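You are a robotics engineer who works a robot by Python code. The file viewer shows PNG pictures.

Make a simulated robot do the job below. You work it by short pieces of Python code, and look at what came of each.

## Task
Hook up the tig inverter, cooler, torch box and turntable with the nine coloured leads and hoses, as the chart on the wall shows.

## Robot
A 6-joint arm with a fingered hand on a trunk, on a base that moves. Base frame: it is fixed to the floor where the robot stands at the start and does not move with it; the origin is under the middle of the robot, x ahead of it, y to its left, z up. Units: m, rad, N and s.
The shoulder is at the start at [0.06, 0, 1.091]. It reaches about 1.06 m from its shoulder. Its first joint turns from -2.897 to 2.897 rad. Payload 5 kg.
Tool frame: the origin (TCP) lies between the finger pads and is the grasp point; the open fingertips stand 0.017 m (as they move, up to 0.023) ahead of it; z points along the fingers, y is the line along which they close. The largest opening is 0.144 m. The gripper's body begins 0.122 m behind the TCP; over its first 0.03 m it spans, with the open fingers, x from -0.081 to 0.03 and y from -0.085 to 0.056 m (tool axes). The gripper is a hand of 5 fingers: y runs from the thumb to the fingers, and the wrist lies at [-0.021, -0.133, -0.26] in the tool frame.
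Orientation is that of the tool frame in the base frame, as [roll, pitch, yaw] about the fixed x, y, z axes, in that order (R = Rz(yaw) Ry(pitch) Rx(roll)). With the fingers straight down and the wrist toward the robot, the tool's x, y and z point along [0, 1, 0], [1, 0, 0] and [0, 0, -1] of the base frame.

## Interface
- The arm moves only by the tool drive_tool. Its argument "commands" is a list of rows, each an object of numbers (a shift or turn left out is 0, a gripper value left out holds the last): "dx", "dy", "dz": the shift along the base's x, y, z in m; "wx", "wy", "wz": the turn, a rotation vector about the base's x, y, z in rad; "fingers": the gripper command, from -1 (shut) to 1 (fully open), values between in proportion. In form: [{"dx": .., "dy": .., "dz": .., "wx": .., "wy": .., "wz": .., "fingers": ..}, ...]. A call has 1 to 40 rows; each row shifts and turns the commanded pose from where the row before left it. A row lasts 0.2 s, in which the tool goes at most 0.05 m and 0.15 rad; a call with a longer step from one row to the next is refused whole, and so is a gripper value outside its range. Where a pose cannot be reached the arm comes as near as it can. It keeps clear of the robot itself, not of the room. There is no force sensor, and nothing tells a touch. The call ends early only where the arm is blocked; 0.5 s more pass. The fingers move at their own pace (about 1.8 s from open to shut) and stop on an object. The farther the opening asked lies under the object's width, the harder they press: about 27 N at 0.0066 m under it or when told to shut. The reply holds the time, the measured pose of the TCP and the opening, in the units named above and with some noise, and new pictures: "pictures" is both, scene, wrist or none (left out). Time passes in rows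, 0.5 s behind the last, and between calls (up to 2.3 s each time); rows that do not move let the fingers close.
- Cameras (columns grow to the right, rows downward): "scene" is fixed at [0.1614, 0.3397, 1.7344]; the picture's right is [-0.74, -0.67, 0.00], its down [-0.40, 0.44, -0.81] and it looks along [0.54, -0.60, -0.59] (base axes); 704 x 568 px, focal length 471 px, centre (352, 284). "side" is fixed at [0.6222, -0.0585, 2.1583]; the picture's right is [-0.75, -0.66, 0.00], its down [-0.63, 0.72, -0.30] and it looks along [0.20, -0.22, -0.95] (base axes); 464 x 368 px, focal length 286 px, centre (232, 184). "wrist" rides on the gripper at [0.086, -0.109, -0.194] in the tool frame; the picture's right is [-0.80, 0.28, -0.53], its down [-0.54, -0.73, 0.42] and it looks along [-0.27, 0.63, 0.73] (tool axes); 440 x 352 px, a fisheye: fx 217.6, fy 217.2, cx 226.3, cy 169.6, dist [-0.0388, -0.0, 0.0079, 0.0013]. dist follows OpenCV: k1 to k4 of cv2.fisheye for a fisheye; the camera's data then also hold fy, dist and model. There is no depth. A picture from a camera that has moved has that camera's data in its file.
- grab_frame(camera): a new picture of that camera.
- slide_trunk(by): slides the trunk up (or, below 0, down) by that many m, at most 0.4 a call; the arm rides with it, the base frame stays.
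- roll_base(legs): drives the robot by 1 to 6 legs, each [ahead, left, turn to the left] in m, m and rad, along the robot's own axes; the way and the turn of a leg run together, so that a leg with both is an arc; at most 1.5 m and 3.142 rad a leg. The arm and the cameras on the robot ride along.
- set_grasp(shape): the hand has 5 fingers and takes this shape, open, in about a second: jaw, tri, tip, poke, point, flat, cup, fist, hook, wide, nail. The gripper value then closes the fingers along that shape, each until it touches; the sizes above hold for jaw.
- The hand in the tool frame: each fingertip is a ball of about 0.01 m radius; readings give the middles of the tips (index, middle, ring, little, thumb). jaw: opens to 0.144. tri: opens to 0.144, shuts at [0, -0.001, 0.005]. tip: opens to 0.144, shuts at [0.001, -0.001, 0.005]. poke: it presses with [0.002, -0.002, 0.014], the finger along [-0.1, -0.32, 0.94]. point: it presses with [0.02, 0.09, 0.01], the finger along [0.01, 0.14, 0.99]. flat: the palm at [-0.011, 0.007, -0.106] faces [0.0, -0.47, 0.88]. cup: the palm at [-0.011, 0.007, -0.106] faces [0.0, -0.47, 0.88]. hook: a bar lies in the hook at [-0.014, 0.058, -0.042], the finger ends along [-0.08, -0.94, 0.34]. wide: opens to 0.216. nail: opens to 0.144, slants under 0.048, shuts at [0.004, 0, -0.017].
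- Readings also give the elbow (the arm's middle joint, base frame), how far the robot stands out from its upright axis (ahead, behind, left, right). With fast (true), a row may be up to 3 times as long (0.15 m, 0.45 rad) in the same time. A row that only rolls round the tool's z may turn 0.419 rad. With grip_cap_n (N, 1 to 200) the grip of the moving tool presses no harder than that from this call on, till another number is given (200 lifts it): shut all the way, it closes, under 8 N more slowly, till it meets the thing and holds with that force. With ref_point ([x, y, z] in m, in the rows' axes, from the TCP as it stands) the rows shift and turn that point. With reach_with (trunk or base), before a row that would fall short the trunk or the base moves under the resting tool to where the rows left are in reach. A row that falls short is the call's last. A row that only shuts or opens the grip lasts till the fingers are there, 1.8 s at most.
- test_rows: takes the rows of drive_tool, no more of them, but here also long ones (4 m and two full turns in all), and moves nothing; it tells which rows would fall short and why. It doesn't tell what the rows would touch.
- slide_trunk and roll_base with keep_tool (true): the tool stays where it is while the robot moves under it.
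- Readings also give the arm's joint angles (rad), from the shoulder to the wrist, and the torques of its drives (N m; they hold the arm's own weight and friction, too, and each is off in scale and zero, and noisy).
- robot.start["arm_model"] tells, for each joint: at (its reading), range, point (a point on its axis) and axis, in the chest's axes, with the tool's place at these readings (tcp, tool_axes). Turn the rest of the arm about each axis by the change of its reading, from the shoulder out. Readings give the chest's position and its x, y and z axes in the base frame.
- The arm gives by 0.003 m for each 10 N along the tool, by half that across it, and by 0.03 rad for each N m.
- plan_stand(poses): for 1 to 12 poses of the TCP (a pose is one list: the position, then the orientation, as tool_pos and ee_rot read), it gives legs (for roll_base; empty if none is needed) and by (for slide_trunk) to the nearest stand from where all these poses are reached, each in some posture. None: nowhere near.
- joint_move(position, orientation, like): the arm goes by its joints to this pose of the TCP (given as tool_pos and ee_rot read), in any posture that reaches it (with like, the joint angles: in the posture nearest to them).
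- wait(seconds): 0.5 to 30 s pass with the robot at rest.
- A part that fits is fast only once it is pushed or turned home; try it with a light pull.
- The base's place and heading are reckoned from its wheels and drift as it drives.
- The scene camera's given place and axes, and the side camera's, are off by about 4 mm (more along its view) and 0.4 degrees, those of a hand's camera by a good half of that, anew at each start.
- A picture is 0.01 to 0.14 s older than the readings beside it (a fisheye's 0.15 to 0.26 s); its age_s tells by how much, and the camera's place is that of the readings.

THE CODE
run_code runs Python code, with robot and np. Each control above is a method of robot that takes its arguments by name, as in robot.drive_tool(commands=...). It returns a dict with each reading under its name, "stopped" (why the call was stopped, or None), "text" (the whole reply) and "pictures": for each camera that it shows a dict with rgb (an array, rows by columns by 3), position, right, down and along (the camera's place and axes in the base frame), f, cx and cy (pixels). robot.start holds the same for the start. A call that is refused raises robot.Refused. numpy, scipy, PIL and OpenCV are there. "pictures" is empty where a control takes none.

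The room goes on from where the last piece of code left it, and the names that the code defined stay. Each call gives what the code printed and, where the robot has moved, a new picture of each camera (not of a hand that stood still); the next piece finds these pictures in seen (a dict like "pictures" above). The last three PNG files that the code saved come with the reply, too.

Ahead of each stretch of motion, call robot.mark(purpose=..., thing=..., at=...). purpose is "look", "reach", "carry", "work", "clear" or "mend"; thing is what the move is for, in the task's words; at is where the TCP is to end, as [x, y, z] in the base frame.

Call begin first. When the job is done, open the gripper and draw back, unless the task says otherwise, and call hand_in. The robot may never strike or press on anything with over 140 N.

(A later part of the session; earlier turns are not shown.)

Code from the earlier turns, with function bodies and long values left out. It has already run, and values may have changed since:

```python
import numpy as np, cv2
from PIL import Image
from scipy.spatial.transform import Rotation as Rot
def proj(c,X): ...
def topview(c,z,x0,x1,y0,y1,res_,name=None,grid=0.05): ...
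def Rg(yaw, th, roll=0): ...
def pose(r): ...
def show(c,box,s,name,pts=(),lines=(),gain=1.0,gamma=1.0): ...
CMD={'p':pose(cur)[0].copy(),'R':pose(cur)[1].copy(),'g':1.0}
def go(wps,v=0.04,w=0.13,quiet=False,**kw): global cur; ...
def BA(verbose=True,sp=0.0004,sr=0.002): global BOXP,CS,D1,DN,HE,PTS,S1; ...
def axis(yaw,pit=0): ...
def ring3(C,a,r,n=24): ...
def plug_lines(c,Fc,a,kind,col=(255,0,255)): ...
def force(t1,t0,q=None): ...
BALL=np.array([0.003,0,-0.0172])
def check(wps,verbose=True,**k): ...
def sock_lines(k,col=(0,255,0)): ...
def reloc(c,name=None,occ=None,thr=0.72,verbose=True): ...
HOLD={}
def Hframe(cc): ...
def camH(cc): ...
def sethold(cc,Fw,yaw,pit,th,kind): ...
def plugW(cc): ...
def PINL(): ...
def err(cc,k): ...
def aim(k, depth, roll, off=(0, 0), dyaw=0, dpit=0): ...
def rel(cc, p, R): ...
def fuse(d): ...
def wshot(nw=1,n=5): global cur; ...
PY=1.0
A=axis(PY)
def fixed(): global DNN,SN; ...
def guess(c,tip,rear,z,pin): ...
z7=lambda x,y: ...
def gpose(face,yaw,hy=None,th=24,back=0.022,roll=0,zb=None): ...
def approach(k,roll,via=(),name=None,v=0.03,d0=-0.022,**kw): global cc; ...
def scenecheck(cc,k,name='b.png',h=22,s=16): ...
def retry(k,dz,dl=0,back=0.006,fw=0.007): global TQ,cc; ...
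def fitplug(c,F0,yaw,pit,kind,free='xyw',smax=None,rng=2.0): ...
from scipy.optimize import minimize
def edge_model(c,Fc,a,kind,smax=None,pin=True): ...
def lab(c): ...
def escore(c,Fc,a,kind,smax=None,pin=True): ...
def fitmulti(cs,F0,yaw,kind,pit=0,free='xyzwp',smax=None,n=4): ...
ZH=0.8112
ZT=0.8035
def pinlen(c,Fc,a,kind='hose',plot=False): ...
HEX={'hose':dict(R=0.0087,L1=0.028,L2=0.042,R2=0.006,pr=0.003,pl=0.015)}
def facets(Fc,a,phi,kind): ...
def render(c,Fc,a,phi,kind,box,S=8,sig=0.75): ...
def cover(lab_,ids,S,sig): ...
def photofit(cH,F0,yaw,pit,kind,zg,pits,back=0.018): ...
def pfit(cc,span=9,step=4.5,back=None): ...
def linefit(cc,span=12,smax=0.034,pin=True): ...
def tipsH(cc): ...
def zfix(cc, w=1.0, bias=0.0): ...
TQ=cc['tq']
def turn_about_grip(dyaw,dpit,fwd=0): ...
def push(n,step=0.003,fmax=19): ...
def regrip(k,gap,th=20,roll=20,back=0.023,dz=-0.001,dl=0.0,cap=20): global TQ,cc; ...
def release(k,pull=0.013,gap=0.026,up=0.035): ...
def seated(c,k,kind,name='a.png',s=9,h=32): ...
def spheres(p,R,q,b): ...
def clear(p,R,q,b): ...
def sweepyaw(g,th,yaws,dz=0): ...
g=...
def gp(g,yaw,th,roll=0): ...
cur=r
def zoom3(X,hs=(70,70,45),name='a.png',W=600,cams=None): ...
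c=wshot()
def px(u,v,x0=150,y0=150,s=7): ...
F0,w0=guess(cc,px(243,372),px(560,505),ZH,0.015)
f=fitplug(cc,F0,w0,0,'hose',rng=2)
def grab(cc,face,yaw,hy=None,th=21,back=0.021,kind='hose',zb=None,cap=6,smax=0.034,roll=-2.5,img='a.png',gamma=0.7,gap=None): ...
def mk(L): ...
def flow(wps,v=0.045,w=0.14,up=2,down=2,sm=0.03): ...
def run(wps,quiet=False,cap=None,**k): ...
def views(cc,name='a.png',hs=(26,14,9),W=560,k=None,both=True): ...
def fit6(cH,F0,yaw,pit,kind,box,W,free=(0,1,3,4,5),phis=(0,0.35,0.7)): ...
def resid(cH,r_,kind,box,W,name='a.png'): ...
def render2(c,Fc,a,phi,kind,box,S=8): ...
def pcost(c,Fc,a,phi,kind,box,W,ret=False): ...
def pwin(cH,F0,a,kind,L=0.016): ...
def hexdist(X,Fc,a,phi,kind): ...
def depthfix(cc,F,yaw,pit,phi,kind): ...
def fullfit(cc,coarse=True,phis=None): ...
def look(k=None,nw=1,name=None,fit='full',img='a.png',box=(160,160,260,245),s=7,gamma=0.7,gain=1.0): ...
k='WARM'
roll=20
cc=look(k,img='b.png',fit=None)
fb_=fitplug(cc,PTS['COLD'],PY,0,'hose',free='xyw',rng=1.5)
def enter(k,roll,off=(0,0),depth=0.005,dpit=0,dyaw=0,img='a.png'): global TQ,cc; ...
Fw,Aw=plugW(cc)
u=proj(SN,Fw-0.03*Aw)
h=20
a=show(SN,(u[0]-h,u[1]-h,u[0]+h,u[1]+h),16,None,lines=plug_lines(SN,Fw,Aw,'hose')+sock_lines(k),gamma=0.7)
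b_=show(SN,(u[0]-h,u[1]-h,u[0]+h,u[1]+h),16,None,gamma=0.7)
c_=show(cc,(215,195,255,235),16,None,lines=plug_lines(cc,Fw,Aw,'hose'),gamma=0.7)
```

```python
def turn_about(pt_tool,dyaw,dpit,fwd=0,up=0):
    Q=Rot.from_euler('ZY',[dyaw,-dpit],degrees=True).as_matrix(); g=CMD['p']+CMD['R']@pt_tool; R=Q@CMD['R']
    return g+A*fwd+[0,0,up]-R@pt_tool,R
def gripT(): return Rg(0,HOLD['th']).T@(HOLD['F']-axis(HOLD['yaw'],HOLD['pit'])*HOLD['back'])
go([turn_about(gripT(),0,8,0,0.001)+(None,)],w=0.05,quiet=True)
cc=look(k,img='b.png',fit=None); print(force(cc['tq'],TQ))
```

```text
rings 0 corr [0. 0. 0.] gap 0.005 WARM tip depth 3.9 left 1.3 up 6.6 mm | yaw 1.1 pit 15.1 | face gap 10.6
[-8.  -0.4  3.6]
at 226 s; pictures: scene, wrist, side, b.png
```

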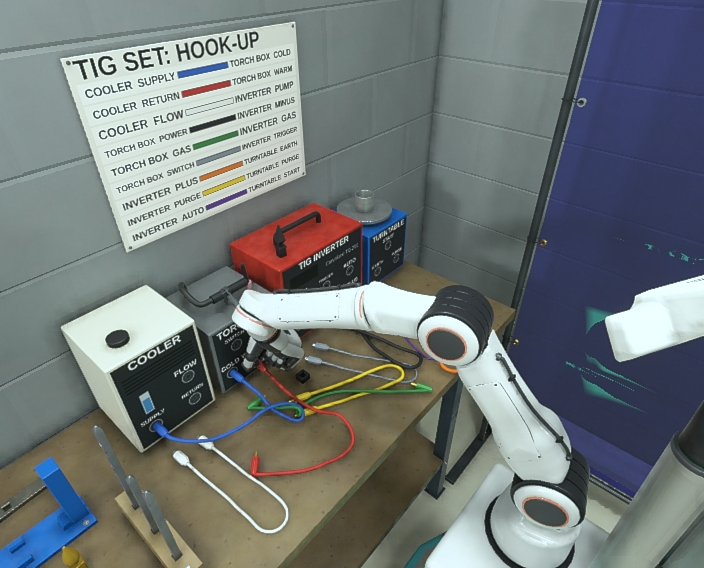

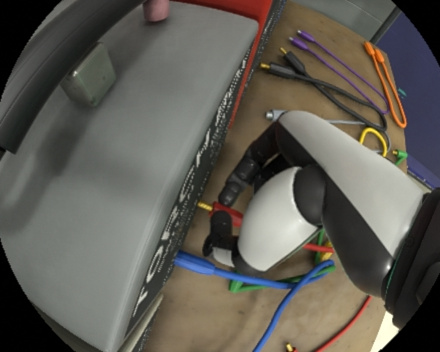

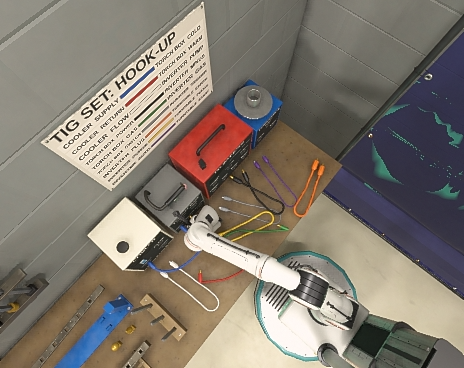

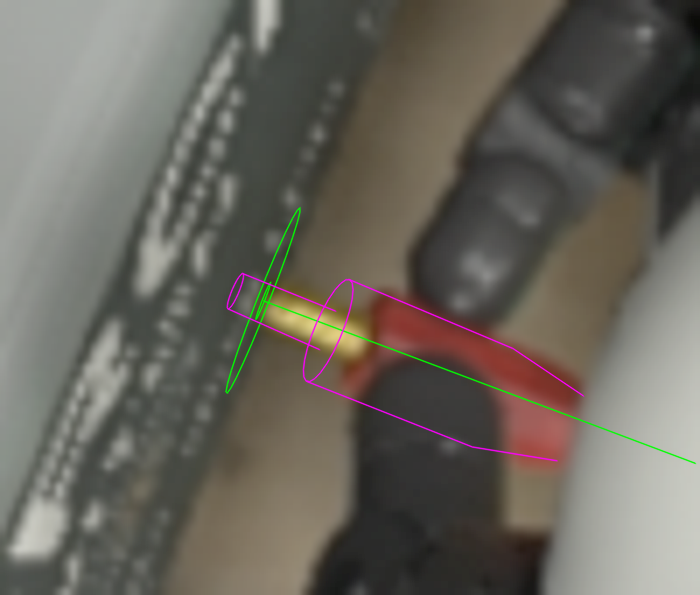

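```python
HOLD.update(F=np.array([0.0106,0.0040,0.0115]),yaw=4,pit=9,back=0.011)
cH=camH(cc)
def pwin(cH,F0,a,kind,L=0.016,front=None):
    h=HEX[kind]; R=h['R']; fr_=h['pl']+0.004 if FRONT[0] is None else FRONT[0]
    P=np.vstack([ring3(F0+a*fr_,a,h['pr']+0.004),ring3(F0+a*0.002,a,R+0.0035),ring3(F0-a*L,a,R+0.0035)])
    uv=proj(cH,P); box=tuple(np.r_[np.floor(uv.min(0))-4,np.ceil(uv.max(0))+4].astype(int))
    W=np.zeros((box[3]-box[1],box[2]-box[0]),np.uint8); cv2.fillConvexPoly(W,cv2.convexHull((uv-box[:2]).astype(np.int32)),1)
    ti,tt=proj(cH,tipsH(cH))-box[:2]; I=lambda u:tuple(np.round(u-0.5).astype(int).tolist())
    cv2.line(W,I(tt),I(tt+[-1,25]),0,25); cv2.line(W,I(ti+[0,1]),I(ti+[14,-22]),0,21)
    return box,W>0
FRONT=[0.0095]
fullfit(cc,False); err(cc,k); FRONT=[None]
resid(camH(cc),cc['fit'][0],'hose',*cc['fit'][1:],name='b.png')
fixed(); views(cc,k=k)
```

```text
fit 1.54 F [11.   3.9 13.8] yaw 4.2 (tips 4.2) pit 12.7 phi 14 contact [7.7 7.8] back 11.7 sink 6.1
WARM tip depth -0.9 left 0.3 up 6.0 mm | yaw -0.1 pit 12.2 | face gap 15.5
at 226 s; pictures: b.png, a.png
```

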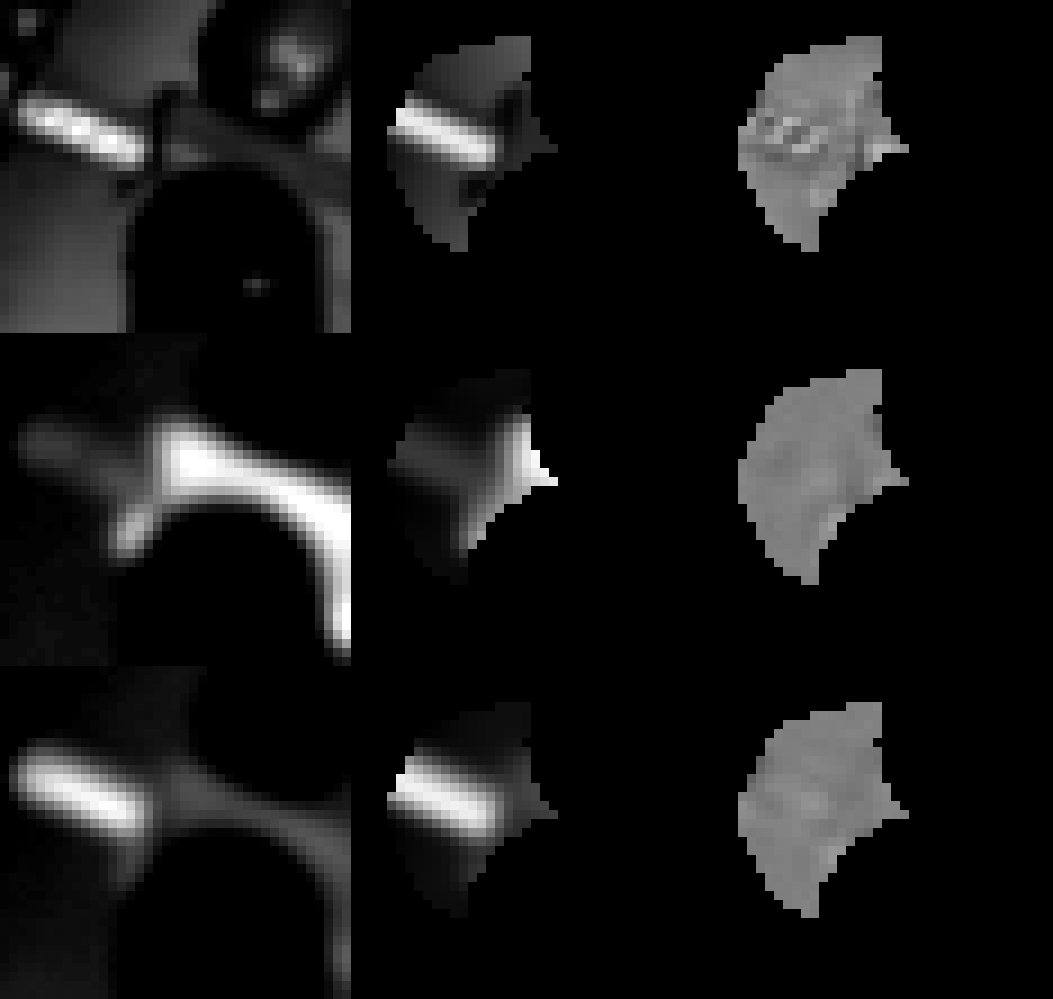

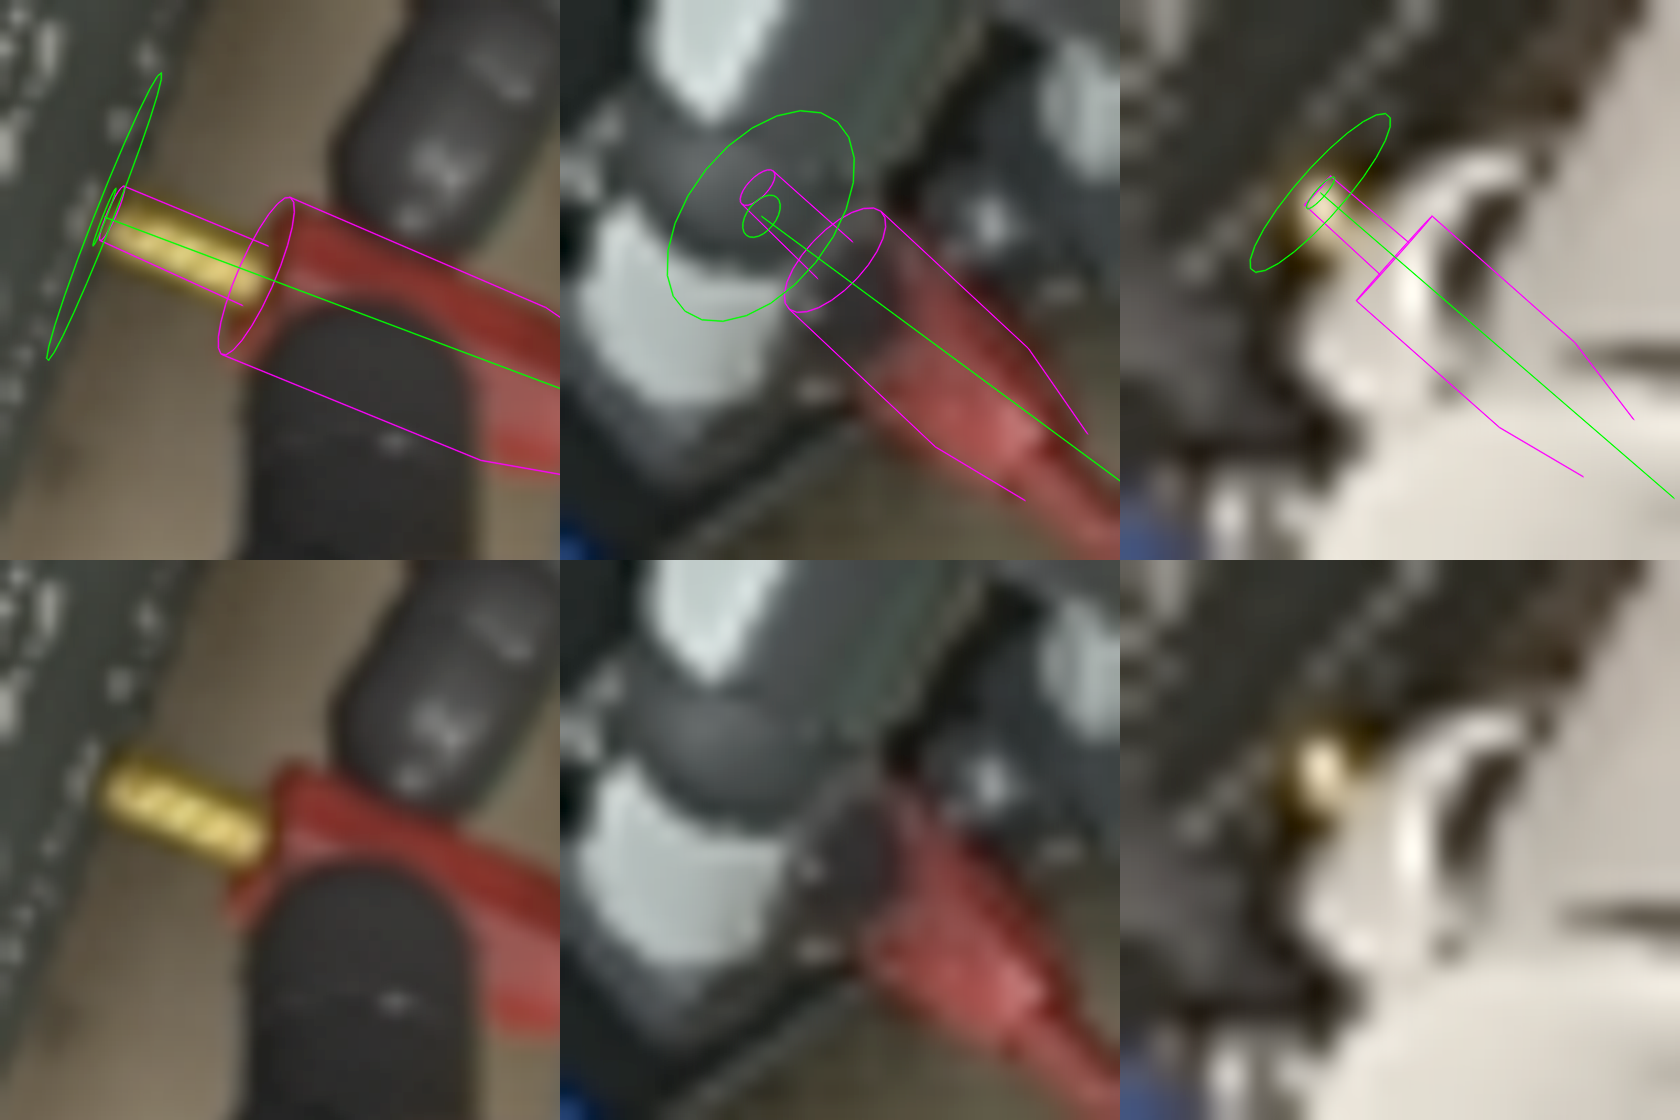

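```python
def rearfit(cam,Fw,Aw,kind,s0=0.027,s1=0.040,rng=np.arange(-6,6.1,1.0),phis=(0,0.35,0.7),shift=None):
    h=HEX[kind]; v=cc['position']-(Fw-Aw*0.033); v/=v[2]; v=v if shift is None else shift
    P=np.vstack([ring3(Fw-Aw*s,Aw,0.0005)+sg*np.cross(Aw,cam['position']-Fw)/np.linalg.norm(np.cross(Aw,cam['position']-Fw))*(h['R']+0.008) for s in(s0,s1) for sg in(1,-1)])
    uv=proj(cam,P); box=tuple(np.r_[np.floor(uv.min(0))-6,np.ceil(uv.max(0))+6].astype(int))
    W=np.zeros(((box[3]-box[1])*8,(box[2]-box[0])*8),np.uint8); cv2.fillConvexPoly(W,cv2.convexHull(((uv-box[:2])*8).astype(np.int32)),1); W=W[4::8,4::8]>0
    I=cam['rgb'][box[1]:box[3],box[0]:box[2]].astype(float); Y=np.stack([I[...,0]-I[...,1],(I[...,0]+I[...,1])/2-I[...,2]],-1)[W]
    out=[]
    for dz in rng:
        M=np.mean([cover(render2(cam,Fw+v*dz*1e-3,Aw,ph,kind,box),list(range(1,14)),8,1.0) for ph in phis],0)[W]
        Am=np.stack([M,1-M],1); r=Am@np.linalg.lstsq(Am,Y,rcond=None)[0]-Y; out.append(np.sqrt((r**2).mean()))
    out=np.array(out); i=np.argmin(out); s=slice(max(i-2,0),i+3); q=np.polyfit(rng[s],out[s]**2,2)
    return round(-q[1]/2/q[0],2),round(out[i],1),int(W.sum())
Z=np.array([0,0,1.])
for kk in('SUPPLY','COLD'): print(kk,rearfit(SN,PTS[kk],A,'hose',shift=Z),rearfit(SN,PTS[kk],A,'hose',0.006,0.022,shift=Z))
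Fw,Aw=plugW(cc); print('red',rearfit(SN,Fw,Aw,'hose'),rearfit(SN,Fw,Aw,'hose',0.022,0.032),rearfit(SN,Fw,Aw,'hose',0.032,0.041), Fw-Aw*0.033-PTS[k])
```

```text
SUPPLY (np.float64(-0.9), np.float64(11.4), 94) (np.float64(2.88), np.float64(4.8), 107)
COLD (np.float64(-1.31), np.float64(8.7), 69) (np.float64(-0.27), np.float64(3.7), 83)
red (np.float64(-4.54), np.float64(4.3), 72) (np.float64(-5.1), np.float64(3.6), 54) (np.float64(-4.19), np.float64(4.7), 50) [-0.0478 -0.0004 -0.0042]
at 226 s; pictures: none, as the robot has not moved
```

```python
print(np.round(np.array(cur['fingertips'])*1e3,1))
p,R=gp([0.872,-0.143,0.8125],1,21,-2.5)
print(np.round(p+np.array(cur['fingertips'])@R.T,4))
print(check([gp([0.885,-0.135,0.85],1,16,10),(p,R)]))
topview(SN,ZT+0.005,0.5,1.0,-0.5,0.3,0.0008,'b.png');
```

```text
[[   5.    11.4  -15.1]
 [ -13.1   -4.1  -82.9]
 [ -35.9   -6.6  -92.3]
 [ -53.1   -8.2 -100.3]
 [   4.1  -16.9  -18.6]]
[[ 0.8748 -0.1544  0.8118]
 [ 0.8333 -0.1372  0.8678]
 [ 0.8086 -0.1351  0.8683]
 [ 0.7897 -0.1337  0.8696]
 [ 0.8722 -0.126   0.8135]]
rows 4 ikerr 0.0000 jump 0.15 marg 0.83 qend [-0.4   0.57  1.61 -1.25  1.33  2.17] clear {}
True
at 226 s; pictures: b.png
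```

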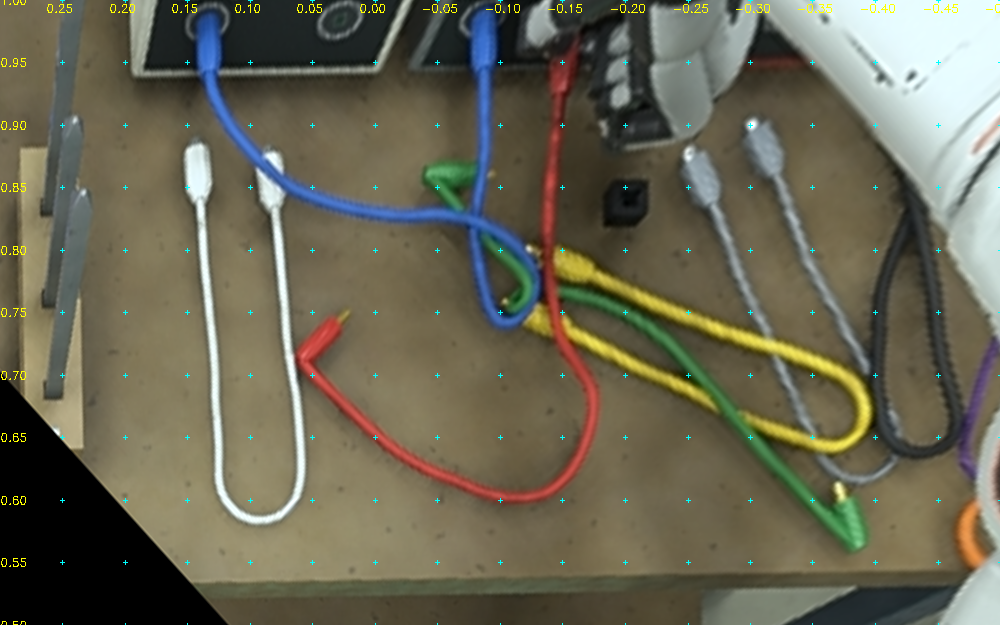

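```python
robot.mark(purpose='mend',thing='red hose plug',at=gp([0.878,-0.140,0.8125],1,21,-2.5)[0].tolist())
CMD['p']=cc['tp'].copy()+(CMD['p']-cc['tp'])
path=[(CMD['p']-A*0.012,None,None,0.012),gp([0.886,-0.137,0.845],0,16,8)+(None,0.02),gp([0.882,-0.140,0.8195],-1,14,-2.5)+(None,0.012)]
assert check(path); go(path,quiet=True)
go([(None,None,0.022)],quiet=True)
c=wshot(); cc=reloc(c)
g=cc['tp']+cc['tR']@BALL; F0=np.array([g[0]+0.011,g[1],ZH])
f=max([fitplug(cc,F0,w,0,'hose',rng=3) for w in(-8,2,12)],key=lambda f:f[3]); print(f,g)
show(cc,(150,150,290,280),7,'b.png',lines=plug_lines(cc,f[0],axis(f[1]),'hose'),gamma=0.7);
```

```text
rows 6 ikerr 0.0000 jump 0.11 marg 1.06 qend [-0.39  0.66  1.42 -1.2   1.51  1.93] clear {'cam-torch': 0, 'cam-cool': 1}
Traceback (most recent call last):
  File "code117", line 4, in <module>
    assert check(path); go(path,quiet=True)
           ~~~~~^^^^^^
AssertionError
at 226 s; pictures: none, as the robot has not moved
```

```python
path=[(CMD['p']-A*0.012,None,None,0.012),gp([0.884,-0.137,0.845],0,19,8)+(None,0.02),gp([0.878,-0.140,0.8205],-1,19,-2.5)+(None,0.012)]
assert check(path); go(path,quiet=True)
go([(None,None,0.022)],quiet=True)
c=wshot(); cc=reloc(c)
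g=cc['tp']+cc['tR']@BALL; F0=np.array([g[0]+0.011,g[1],ZH])
f=max([fitplug(cc,F0,w,0,'hose',rng=3) for w in(-8,2,12)],key=lambda f:f[3]); print(f,g)
show(cc,(150,150,290,280),7,'b.png',lines=plug_lines(cc,f[0],axis(f[1]),'hose'),gamma=0.7);
```

```text
rows 6 ikerr 0.0000 jump 0.12 marg 0.92 qend [-0.4   0.61  1.52 -1.23  1.42  2.09] clear {'cam-cool': 21, 'cam-torch': 21}
reloc [ 0.3 -0.1 -0.1 -0.   1.5 -0.7] WARM:0.91(-0.1,0.1) POWER:0.74(0.0,-0.0) SWITCH:0.94(0.0,0.0) TGAS:0.93(0.0,-0.1) PUMP:0.81(-0.0,0.0)
(array([ 0.8955, -0.1336,  0.8112]), np.float64(-1.1127313199849538), 0.0, np.float64(4.379544439027902)) [ 0.879  -0.1371  0.8182]
at 229 s; pictures: scene, wrist, side, b.png
```

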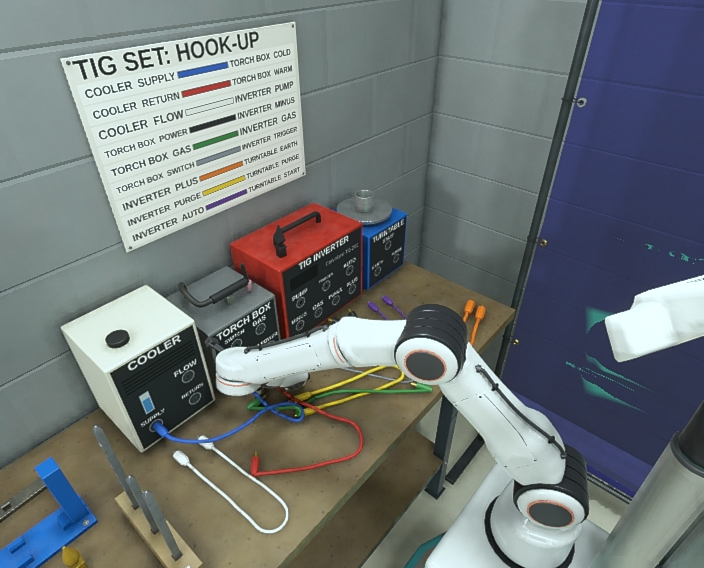

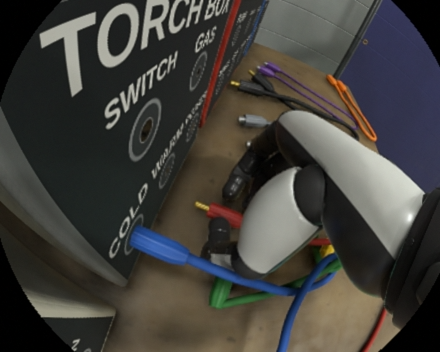

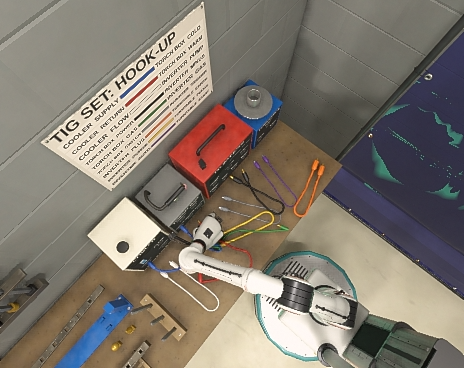

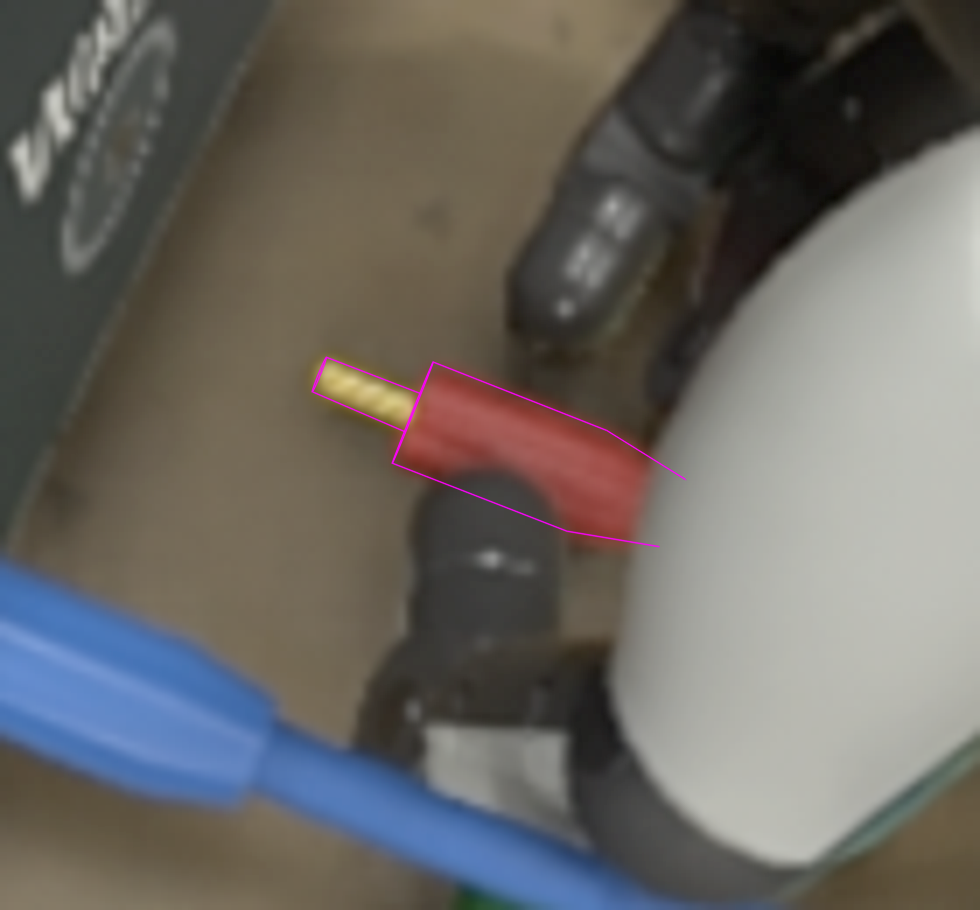

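```python
t0=cc['tq']; pg,Rp=gpose(f[0],f[1],0,21,0.023,-2.5,0.8105); path=[rel(cc,pg,Rp)+(None,0.005)]; assert check(path)
go(path,quiet=True); tp,tR=pose(cur); print('down',force(cur['joint torques'],t0),tp+np.array(cur['fingertips'])[[0,4]]@tR.T)
go([(None,None,-1)],grip_cap_n=6,quiet=True); print(cur['finger_gap'],np.array(cur['fingertips'])[[0,4]])
go([(None,None,-1)],grip_cap_n=25,quiet=True); print(cur['finger_gap'],np.array(cur['fingertips'])[[0,4]])
c=wshot(); cc=reloc(c); print(c['gap'],c['tips'][[0,4]],cc['tp']+c['tips'][[0,4]]@cc['tR'].T)
sethold(cc,f[0],f[1],0,21,'hose'); HOLD['back']=0.021; fullfit(cc); print(plugW(cc))
show(cc,(165,165,265,255),7,'b.png',lines=plug_lines(cc,*plugW(cc),'hose'),gamma=0.7);
```

```text
rows 3 ikerr 0.0000 jump 0.03 marg 0.83 qend [-0.42  0.59  1.59 -1.26  1.36  2.17] clear {'cam-cool': 26, 'cam-torch': 26}
down [ 1.2 -1.1  2. ] [[ 0.8737 -0.1528  0.8123]
 [ 0.8724 -0.109   0.8124]]
0.0108 [[ 0.0047  0.014  -0.0166]
 [ 0.0037 -0.0185 -0.018 ]]
0.0101 [[ 0.004   0.0137 -0.0164]
 [ 0.003  -0.017  -0.0189]]
reloc [-0.2 -1.   0.6 -0.5 -0.6 -0.3] WARM:0.94(-0.1,0.1) POWER:0.85(0.1,-0.1) TGAS:0.96(0.0,0.0) IPURGE:0.73(-0.1,0.1) PUMP:0.83(-0.0,-0.0) TRIGGER:0.83(0.0,0.1) AUTO:0.80(0.0,0.0)
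0.01 [[ 0.004   0.0137 -0.0164]
 [ 0.003  -0.017  -0.0189]] [[ 0.8732 -0.146   0.8125]
 [ 0.8714 -0.1153  0.8132]]
fit 3.45 F [19.5  4.  19.8] yaw 6.3 (tips 3.4) pit 4.3 phi 45 contact [7.5 7.6] back 22.7 sink -0.3
(array([ 0.8948, -0.1282,  0.8147]), array([0.9916, 0.1122, 0.0639]))
at 232 s; pictures: scene, wrist, side, b.png
```

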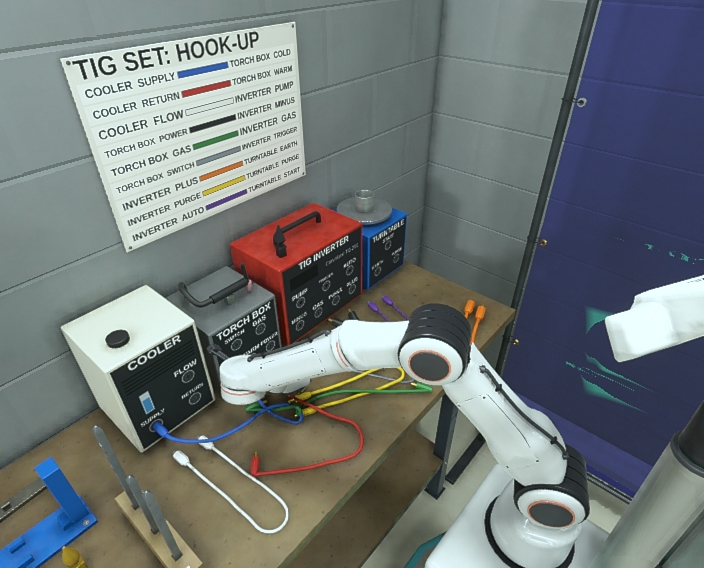

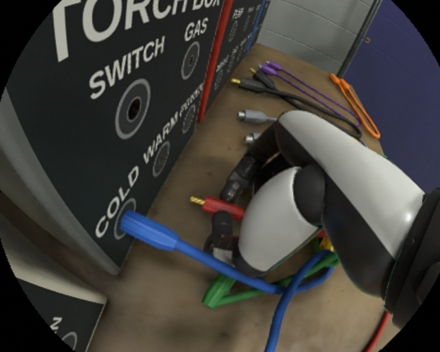

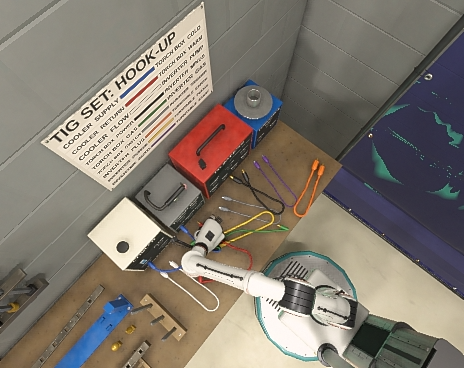

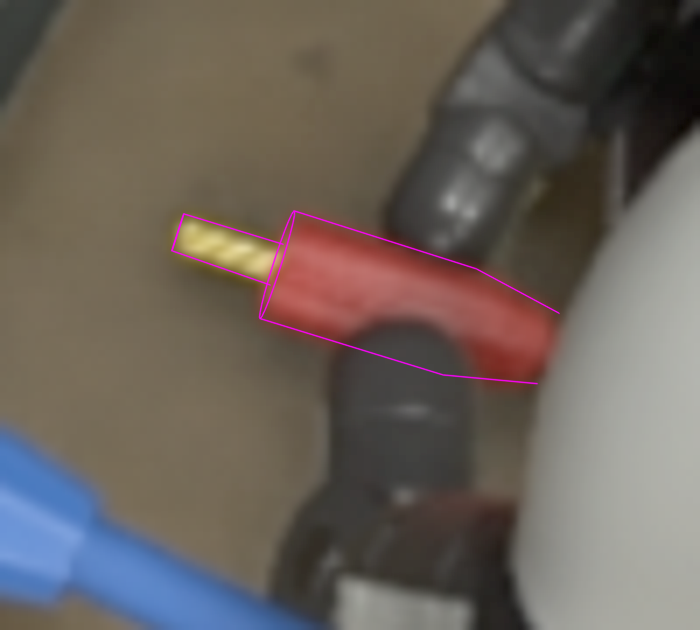

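```python
cH=camH(cc); F,w,p=HOLD['F'],HOLD['yaw'],HOLD['pit']
box,W=pwin(cH,F,axis(w,p),'hose')
for p0 in (-6,-3,0,3,6,9):
    rs=fit6(cH,F,2+p0*0.5,p0,'hose',box,W,free=(0,1,3,5),phis=(0,0.26,0.52,0.79))
    print(p0,[('%.2f'%r[0],round(r[2],1),round(np.degrees(r[4])%60)) for r in rs])
    if p0==0: r0=rs[0]
resid(cH,r0,'hose',box,W)
print(depthfix(cc,*r0[1:],'hose'),tipsH(cc))
```

```text
-6 [('3.50', np.float64(0.6), 49), ('3.50', np.float64(-0.4), 23), ('3.53', np.float64(0.2), 23), ('3.58', np.float64(-0.2), 5)]
-3 [('3.52', np.float64(1.2), 23), ('3.54', np.float64(2.3), 48), ('3.54', np.float64(2.3), 48), ('3.60', np.float64(1.5), 5)]
0 [('3.60', np.float64(3.8), 49), ('3.62', np.float64(2.8), 21), ('3.63', np.float64(2.9), 22), ('3.68', np.float64(3.2), 5)]
3 [('3.52', np.float64(5.6), 46), ('3.54', np.float64(5.8), 39), ('3.54', np.float64(4.6), 24), ('3.66', np.float64(4.3), 6)]
6 [('3.55', np.float64(7.0), 40), ('3.56', np.float64(7.1), 43), ('3.59', np.float64(6.3), 22), ('3.61', np.float64(8.1), 49)]
9 [('3.68', np.float64(9.1), 46), ('3.69', np.float64(8.7), 43), ('3.69', np.float64(8.7), 40), ('3.73', np.float64(7.7), 24)]
(array([0.0197, 0.003 , 0.0181]), array([0.0073, 0.0074])) [[-0.0021 -0.0137  0.0167]
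 [-0.004   0.017   0.0187]]
at 232 s; pictures: a.png
```

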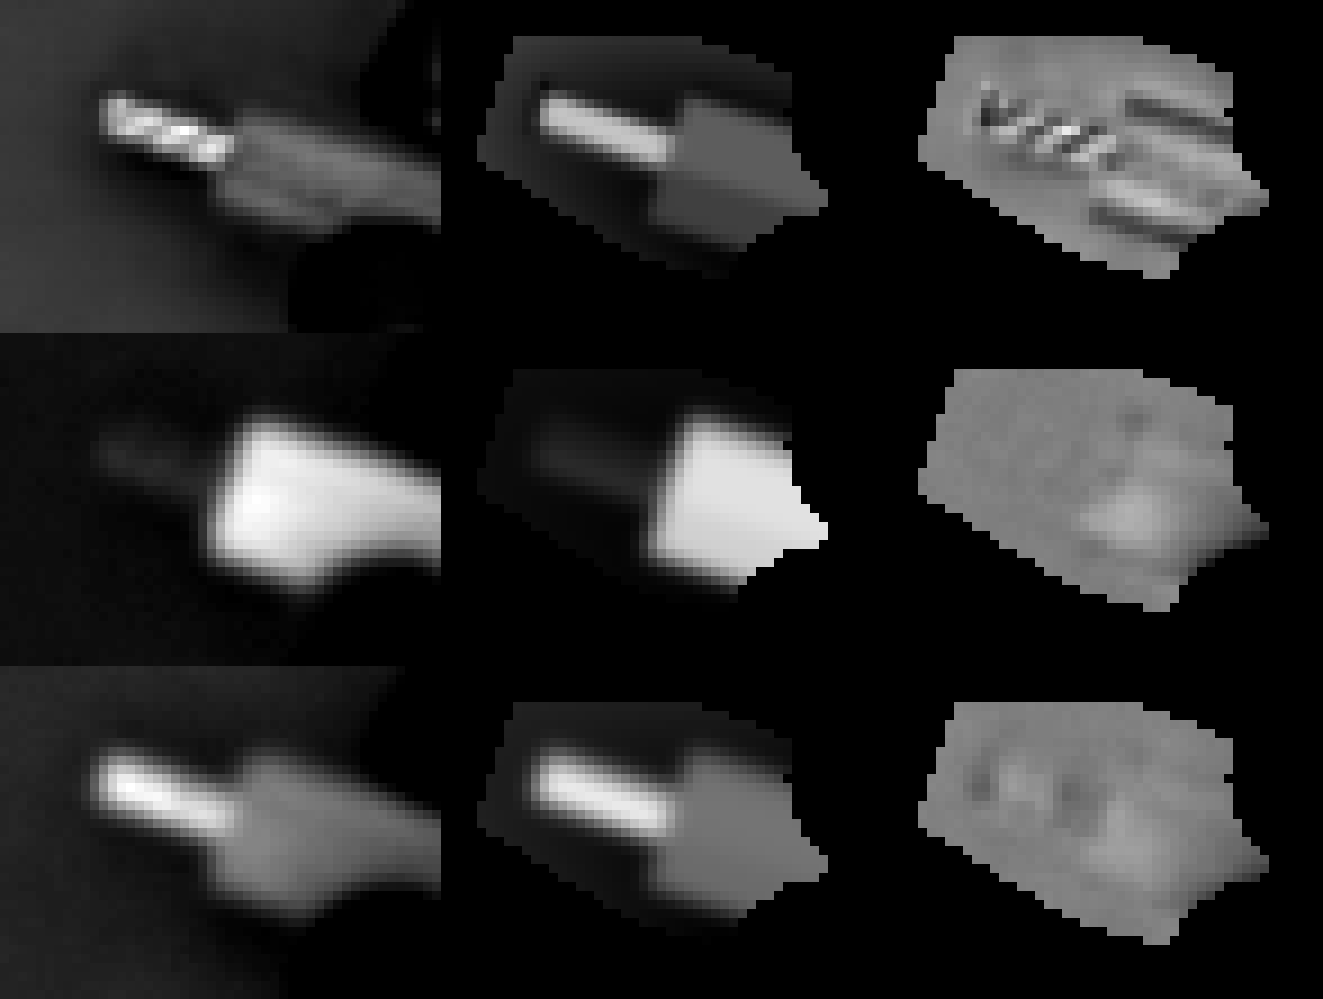

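```python
def tipyaw(cc):
    T=tipsH(cc); return np.degrees(np.arctan2(T[0,0]-T[1,0],T[1,1]-T[0,1]))
def fit6(cH,F0,yaw,pit,kind,box,W,free=(0,1,3,4,5),phis=(0,0.35,0.7),yt=None,lam=0.012):
    v=cH['position']-F0; v/=v[2]
    def un(x):
        z=np.zeros(6); z[list(free)]=x
        return F0+np.array([z[0],z[1],0])*1e-3+v*z[2]*3e-3,yaw+2*z[3]+(0.52*6*z[4]),pit+6*z[4],z[5]*0.3
    res=[]
    for ph in phis:
        def cost(x):
            F,w,p,f=un(x); return pcost(cH,F,axis(w,p),ph+f,kind,box,W)+(0 if yt is None else lam*(w-yt)**2)
        n=len(free); x=np.zeros(n)
        for sc in (0.6,0.3): x=minimize(cost,x,method='Nelder-Mead',options=dict(initial_simplex=x+np.vstack([np.zeros(n),sc*np.eye(n)]),xatol=0.03,fatol=0.002)).x
        F,w,p,f=un(x); res.append((cost(x),F,w,p,ph+f))
    return sorted(res,key=lambda r:r[0])
def fullfit(cc,coarse=True,phis=None,bench=None):
    kind=HOLD['kind']; cH=camH(cc); T=tipsH(cc)
    if coarse: linefit(cc)
    F,w,p=HOLD['F'],HOLD['yaw'],HOLD['pit']; yt=tipyaw(cc)+HOLD.get('dyaw',0)
    for it in range(2):
        box,W=pwin(cH,F,axis(w,p),kind)
        cost,F,w,p,ph=fit6(cH,F,w,p,kind,box,W,free=(0,1,3,4,5) if bench is None else (0,1,3,5),phis=(phis or (0,0.35,0.7)) if it==0 else (ph,),yt=None if bench else yt)[0]
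        Fd,D=depthfix(cc,F,w,p,ph,kind); v=cH['position']-F; v/=v[2]
        if bench:
            P0,RH=Hframe(cc); F=F+v*(bench-(P0+RH@F)[2])/(RH@v)[2]; print('bench: dz bias %.1f dyaw %.1f'%((Fd-F)[2]*1e3,w-tipyaw(cc)))
        else: F=Fd-v*HOLD.get('zb',0.0013)
    a=axis(w,p); back=(F-T.mean(0))@a; ph%=np.pi/3
    HOLD.update(F=F,yaw=w,pit=p,phi=ph,back=back); cc['fit']=((cost,F,w,p,ph),box,W)
    print('fit %.2f F'%cost,np.round(F*1e3,1),'yaw %.1f (tips %.1f) pit %.1f phi %.0f'%(w,tipyaw(cc),p,np.degrees(ph)),'contact',np.round(D*1e3,1),'back %.1f sink %.1f'%(back*1e3,(T.mean(0)-F+a*back)[2]*1e3))
sethold(cc,np.array([0.8948,-0.130,ZH]),3,0,21,'hose'); fullfit(cc,False,(0.0,0.1),bench=ZH)
HOLD['zb']=0.0015; HOLD['dyaw']=0
robot.mark(purpose='carry',thing='red hose plug',at=aim(k,-0.008,20)[0].tolist())
path=[(CMD['p']+[0,0,0.008],None,-1,0.008),rel(cc,*aim(k,-0.022,12,off=(0,-0.012)))+(None,0.02),rel(cc,*aim(k,-0.008,20))+(None,0.01)]
assert check(path); go(path,grip_cap_n=11,quiet=True)
cc=look(k,img='b.png')
```

```text
bench: dz bias -0.1 dyaw -0.5
bench: dz bias -0.2 dyaw -0.5
fit 3.34 F [19.8  2.7 16.2] yaw 2.9 (tips 3.4) pit 0.5 phi 23 contact [7.6 7.6] back 22.8 sink 1.7
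rows 5 ikerr 0.0000 jump 0.15 marg 0.84 qend [-0.27  0.48  1.52 -0.79  1.2   1.94] clear {}
rings 2 corr [ 0.6 -0.1 -0. ] gap 0.0086 fit 3.49 F [19.3  4.  14.9] yaw 6.3 (tips 6.9) pit 2.4 phi 55 contact [7.7 7.7] back 22.1 sink 2.5
WARM tip depth -8.3 left 2.5 up -0.7 mm | yaw 2.6 pit 3.3 | face gap 23.2
at 234 s; pictures: scene, wrist, side, b.png
```

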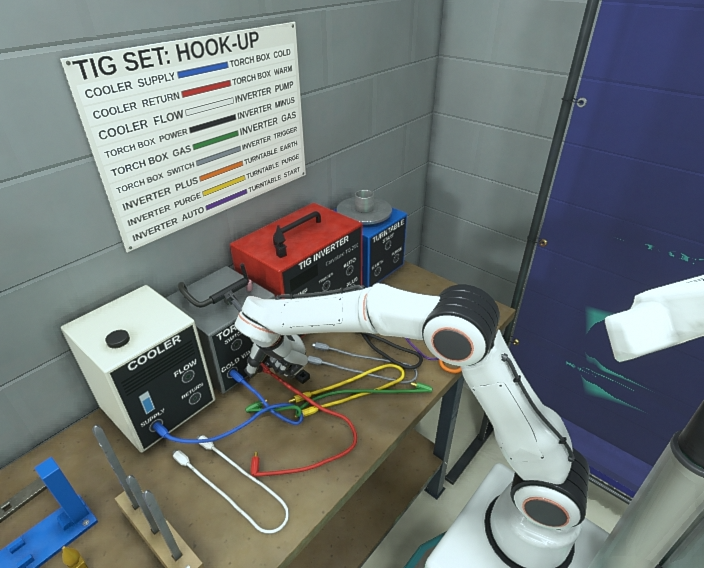

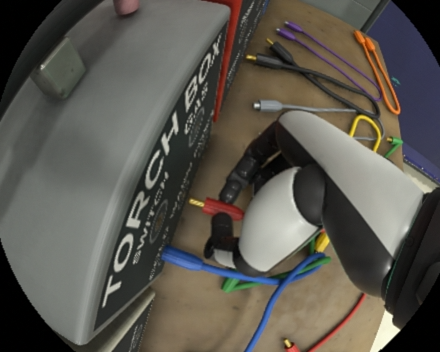

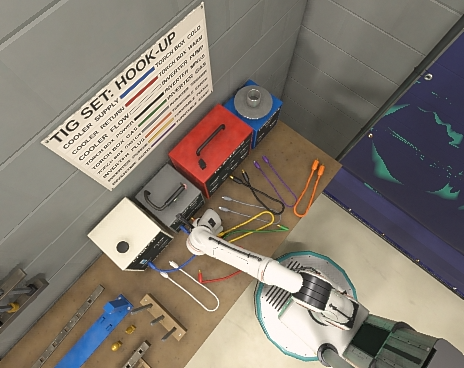

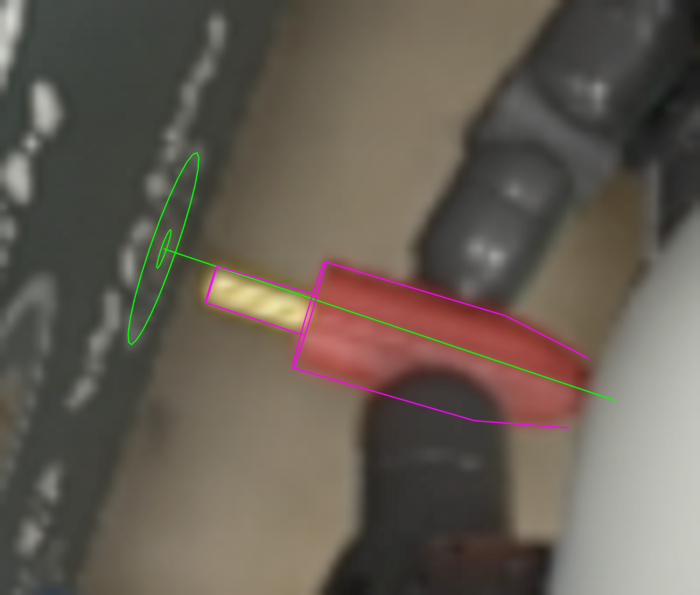

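```python
enter(k,roll,off=(0,-0.0003),dpit=2,dyaw=2,img='b.png')
```

```text
force [-2.8  0.3 -0.6]
rings 0 corr [0. 0. 0.] gap 0.0091 WARM tip depth 3.2 left -0.4 up -1.4 mm | yaw 1.8 pit 2.1 | face gap 11.7
force [-1.8 -0.6 -1.3]
at 236 s; pictures: scene, wrist, side, b.png
```

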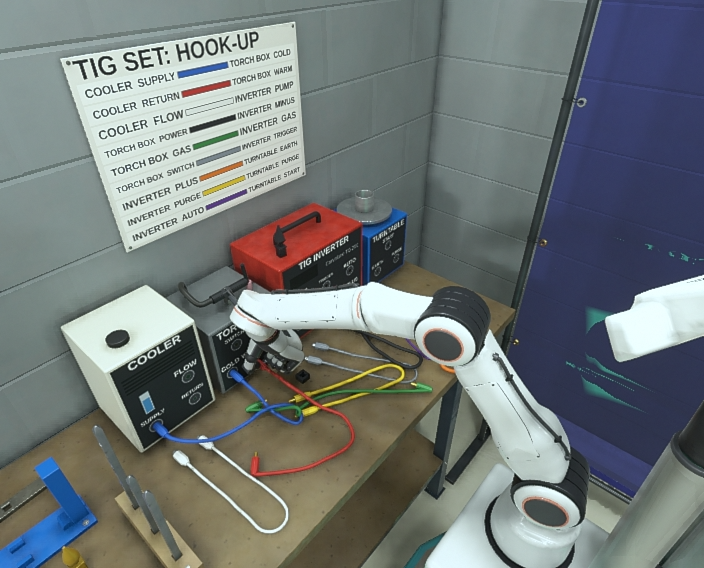

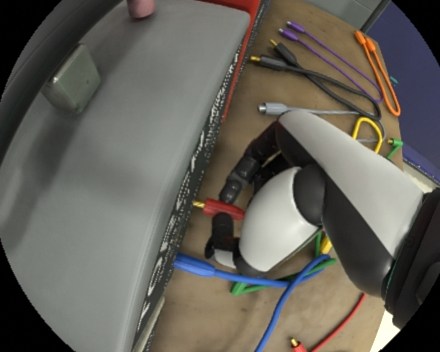

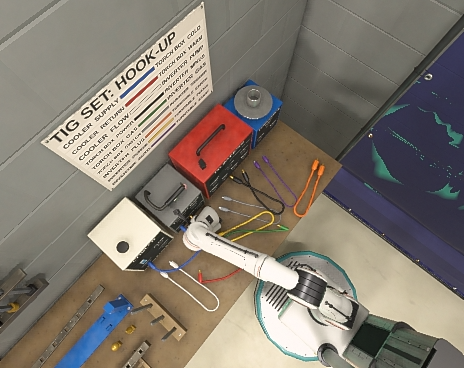

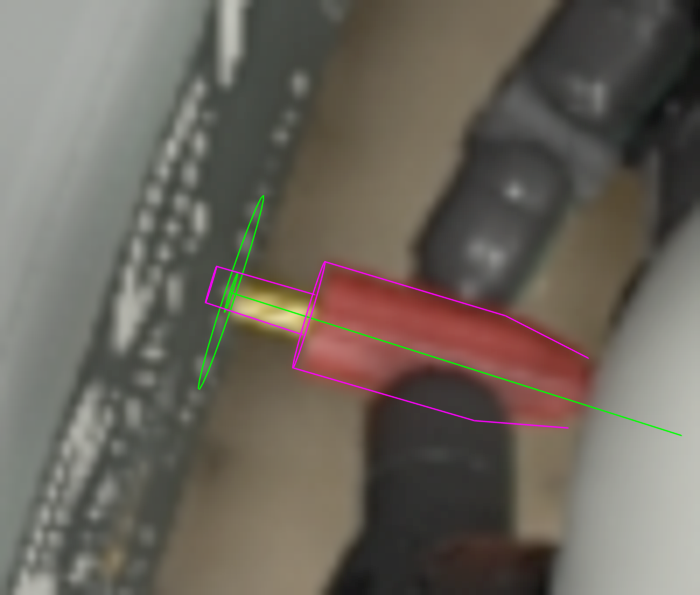

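```python
go([(CMD['p']+A*0.003+[0,0,0.0005],None,-1)],grip_cap_n=27,quiet=True); print(force(cur['joint torques'],TQ),cur['finger_gap'])
push(4,fmax=21)
cc=look(k,fit=None,img='b.png'); print(force(cc['tq'],TQ))
```

```text
[-2.6  0.2 -3.4] 0.0088
[-3.6  0.7 -2.2] x 0.9161 gap 0.0088
[-9.1  2.  -2. ] x 0.9171 gap 0.0082
[-10.9   2.1  -1. ] x 0.9196 gap 0.0082
[-13.8   2.1   0.8] x 0.9205 gap 0.0081
rings 0 corr [0. 0. 0.] gap 0.0081 WARM tip depth 14.7 left -1.2 up 1.7 mm | yaw 1.7 pit 2.1 | face gap 0.3
[-12.9   2.6   0.1]
at 240 s; pictures: scene, wrist, side, b.png
```

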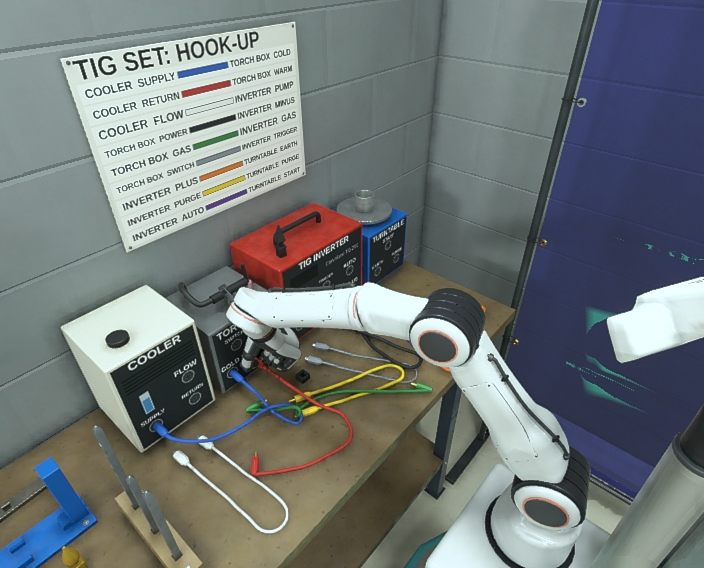

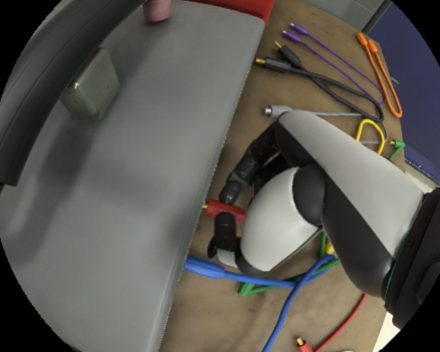

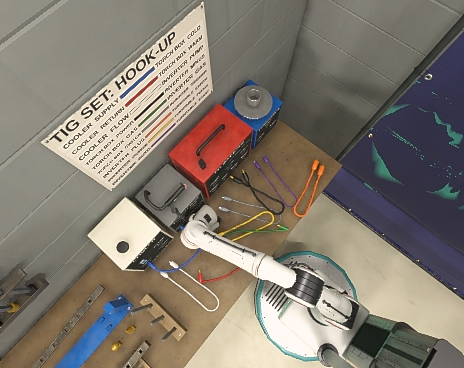

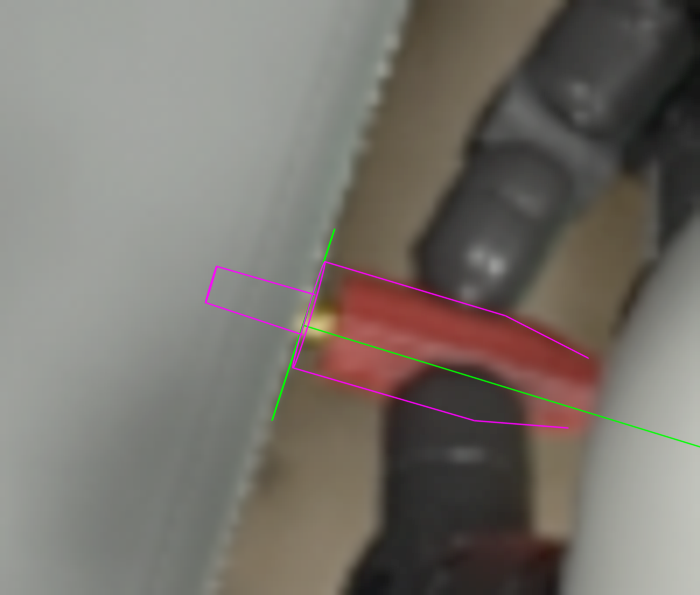

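```python
go([(CMD['p']+A*0.003+L_*0.001,None,None)],quiet=True) if (L_:=np.array([-A[1],A[0],0])) is not None else None
L=L_
print(force(cur['joint torques'],TQ),cur['tool_pos'][0])
push(2,step=0.0025,fmax=19)
cc=look(k,fit=None,img='b.png'); print(force(cc['tq'],TQ))
```

```text
[-11.8   2.   -0.7] 0.9246
[-14.6   1.2  -0.9] x 0.9249 gap 0.0081
[-18.6   1.1   0.9] x 0.9268 gap 0.0081
rings 0 corr [0. 0. 0.] gap 0.0081 WARM tip depth 21.1 left 0.6 up 1.8 mm | yaw 1.5 pit 2.2 | face gap -6.1
[-17.4   1.5   0.3]
at 242 s; pictures: scene, wrist, side, b.png
```

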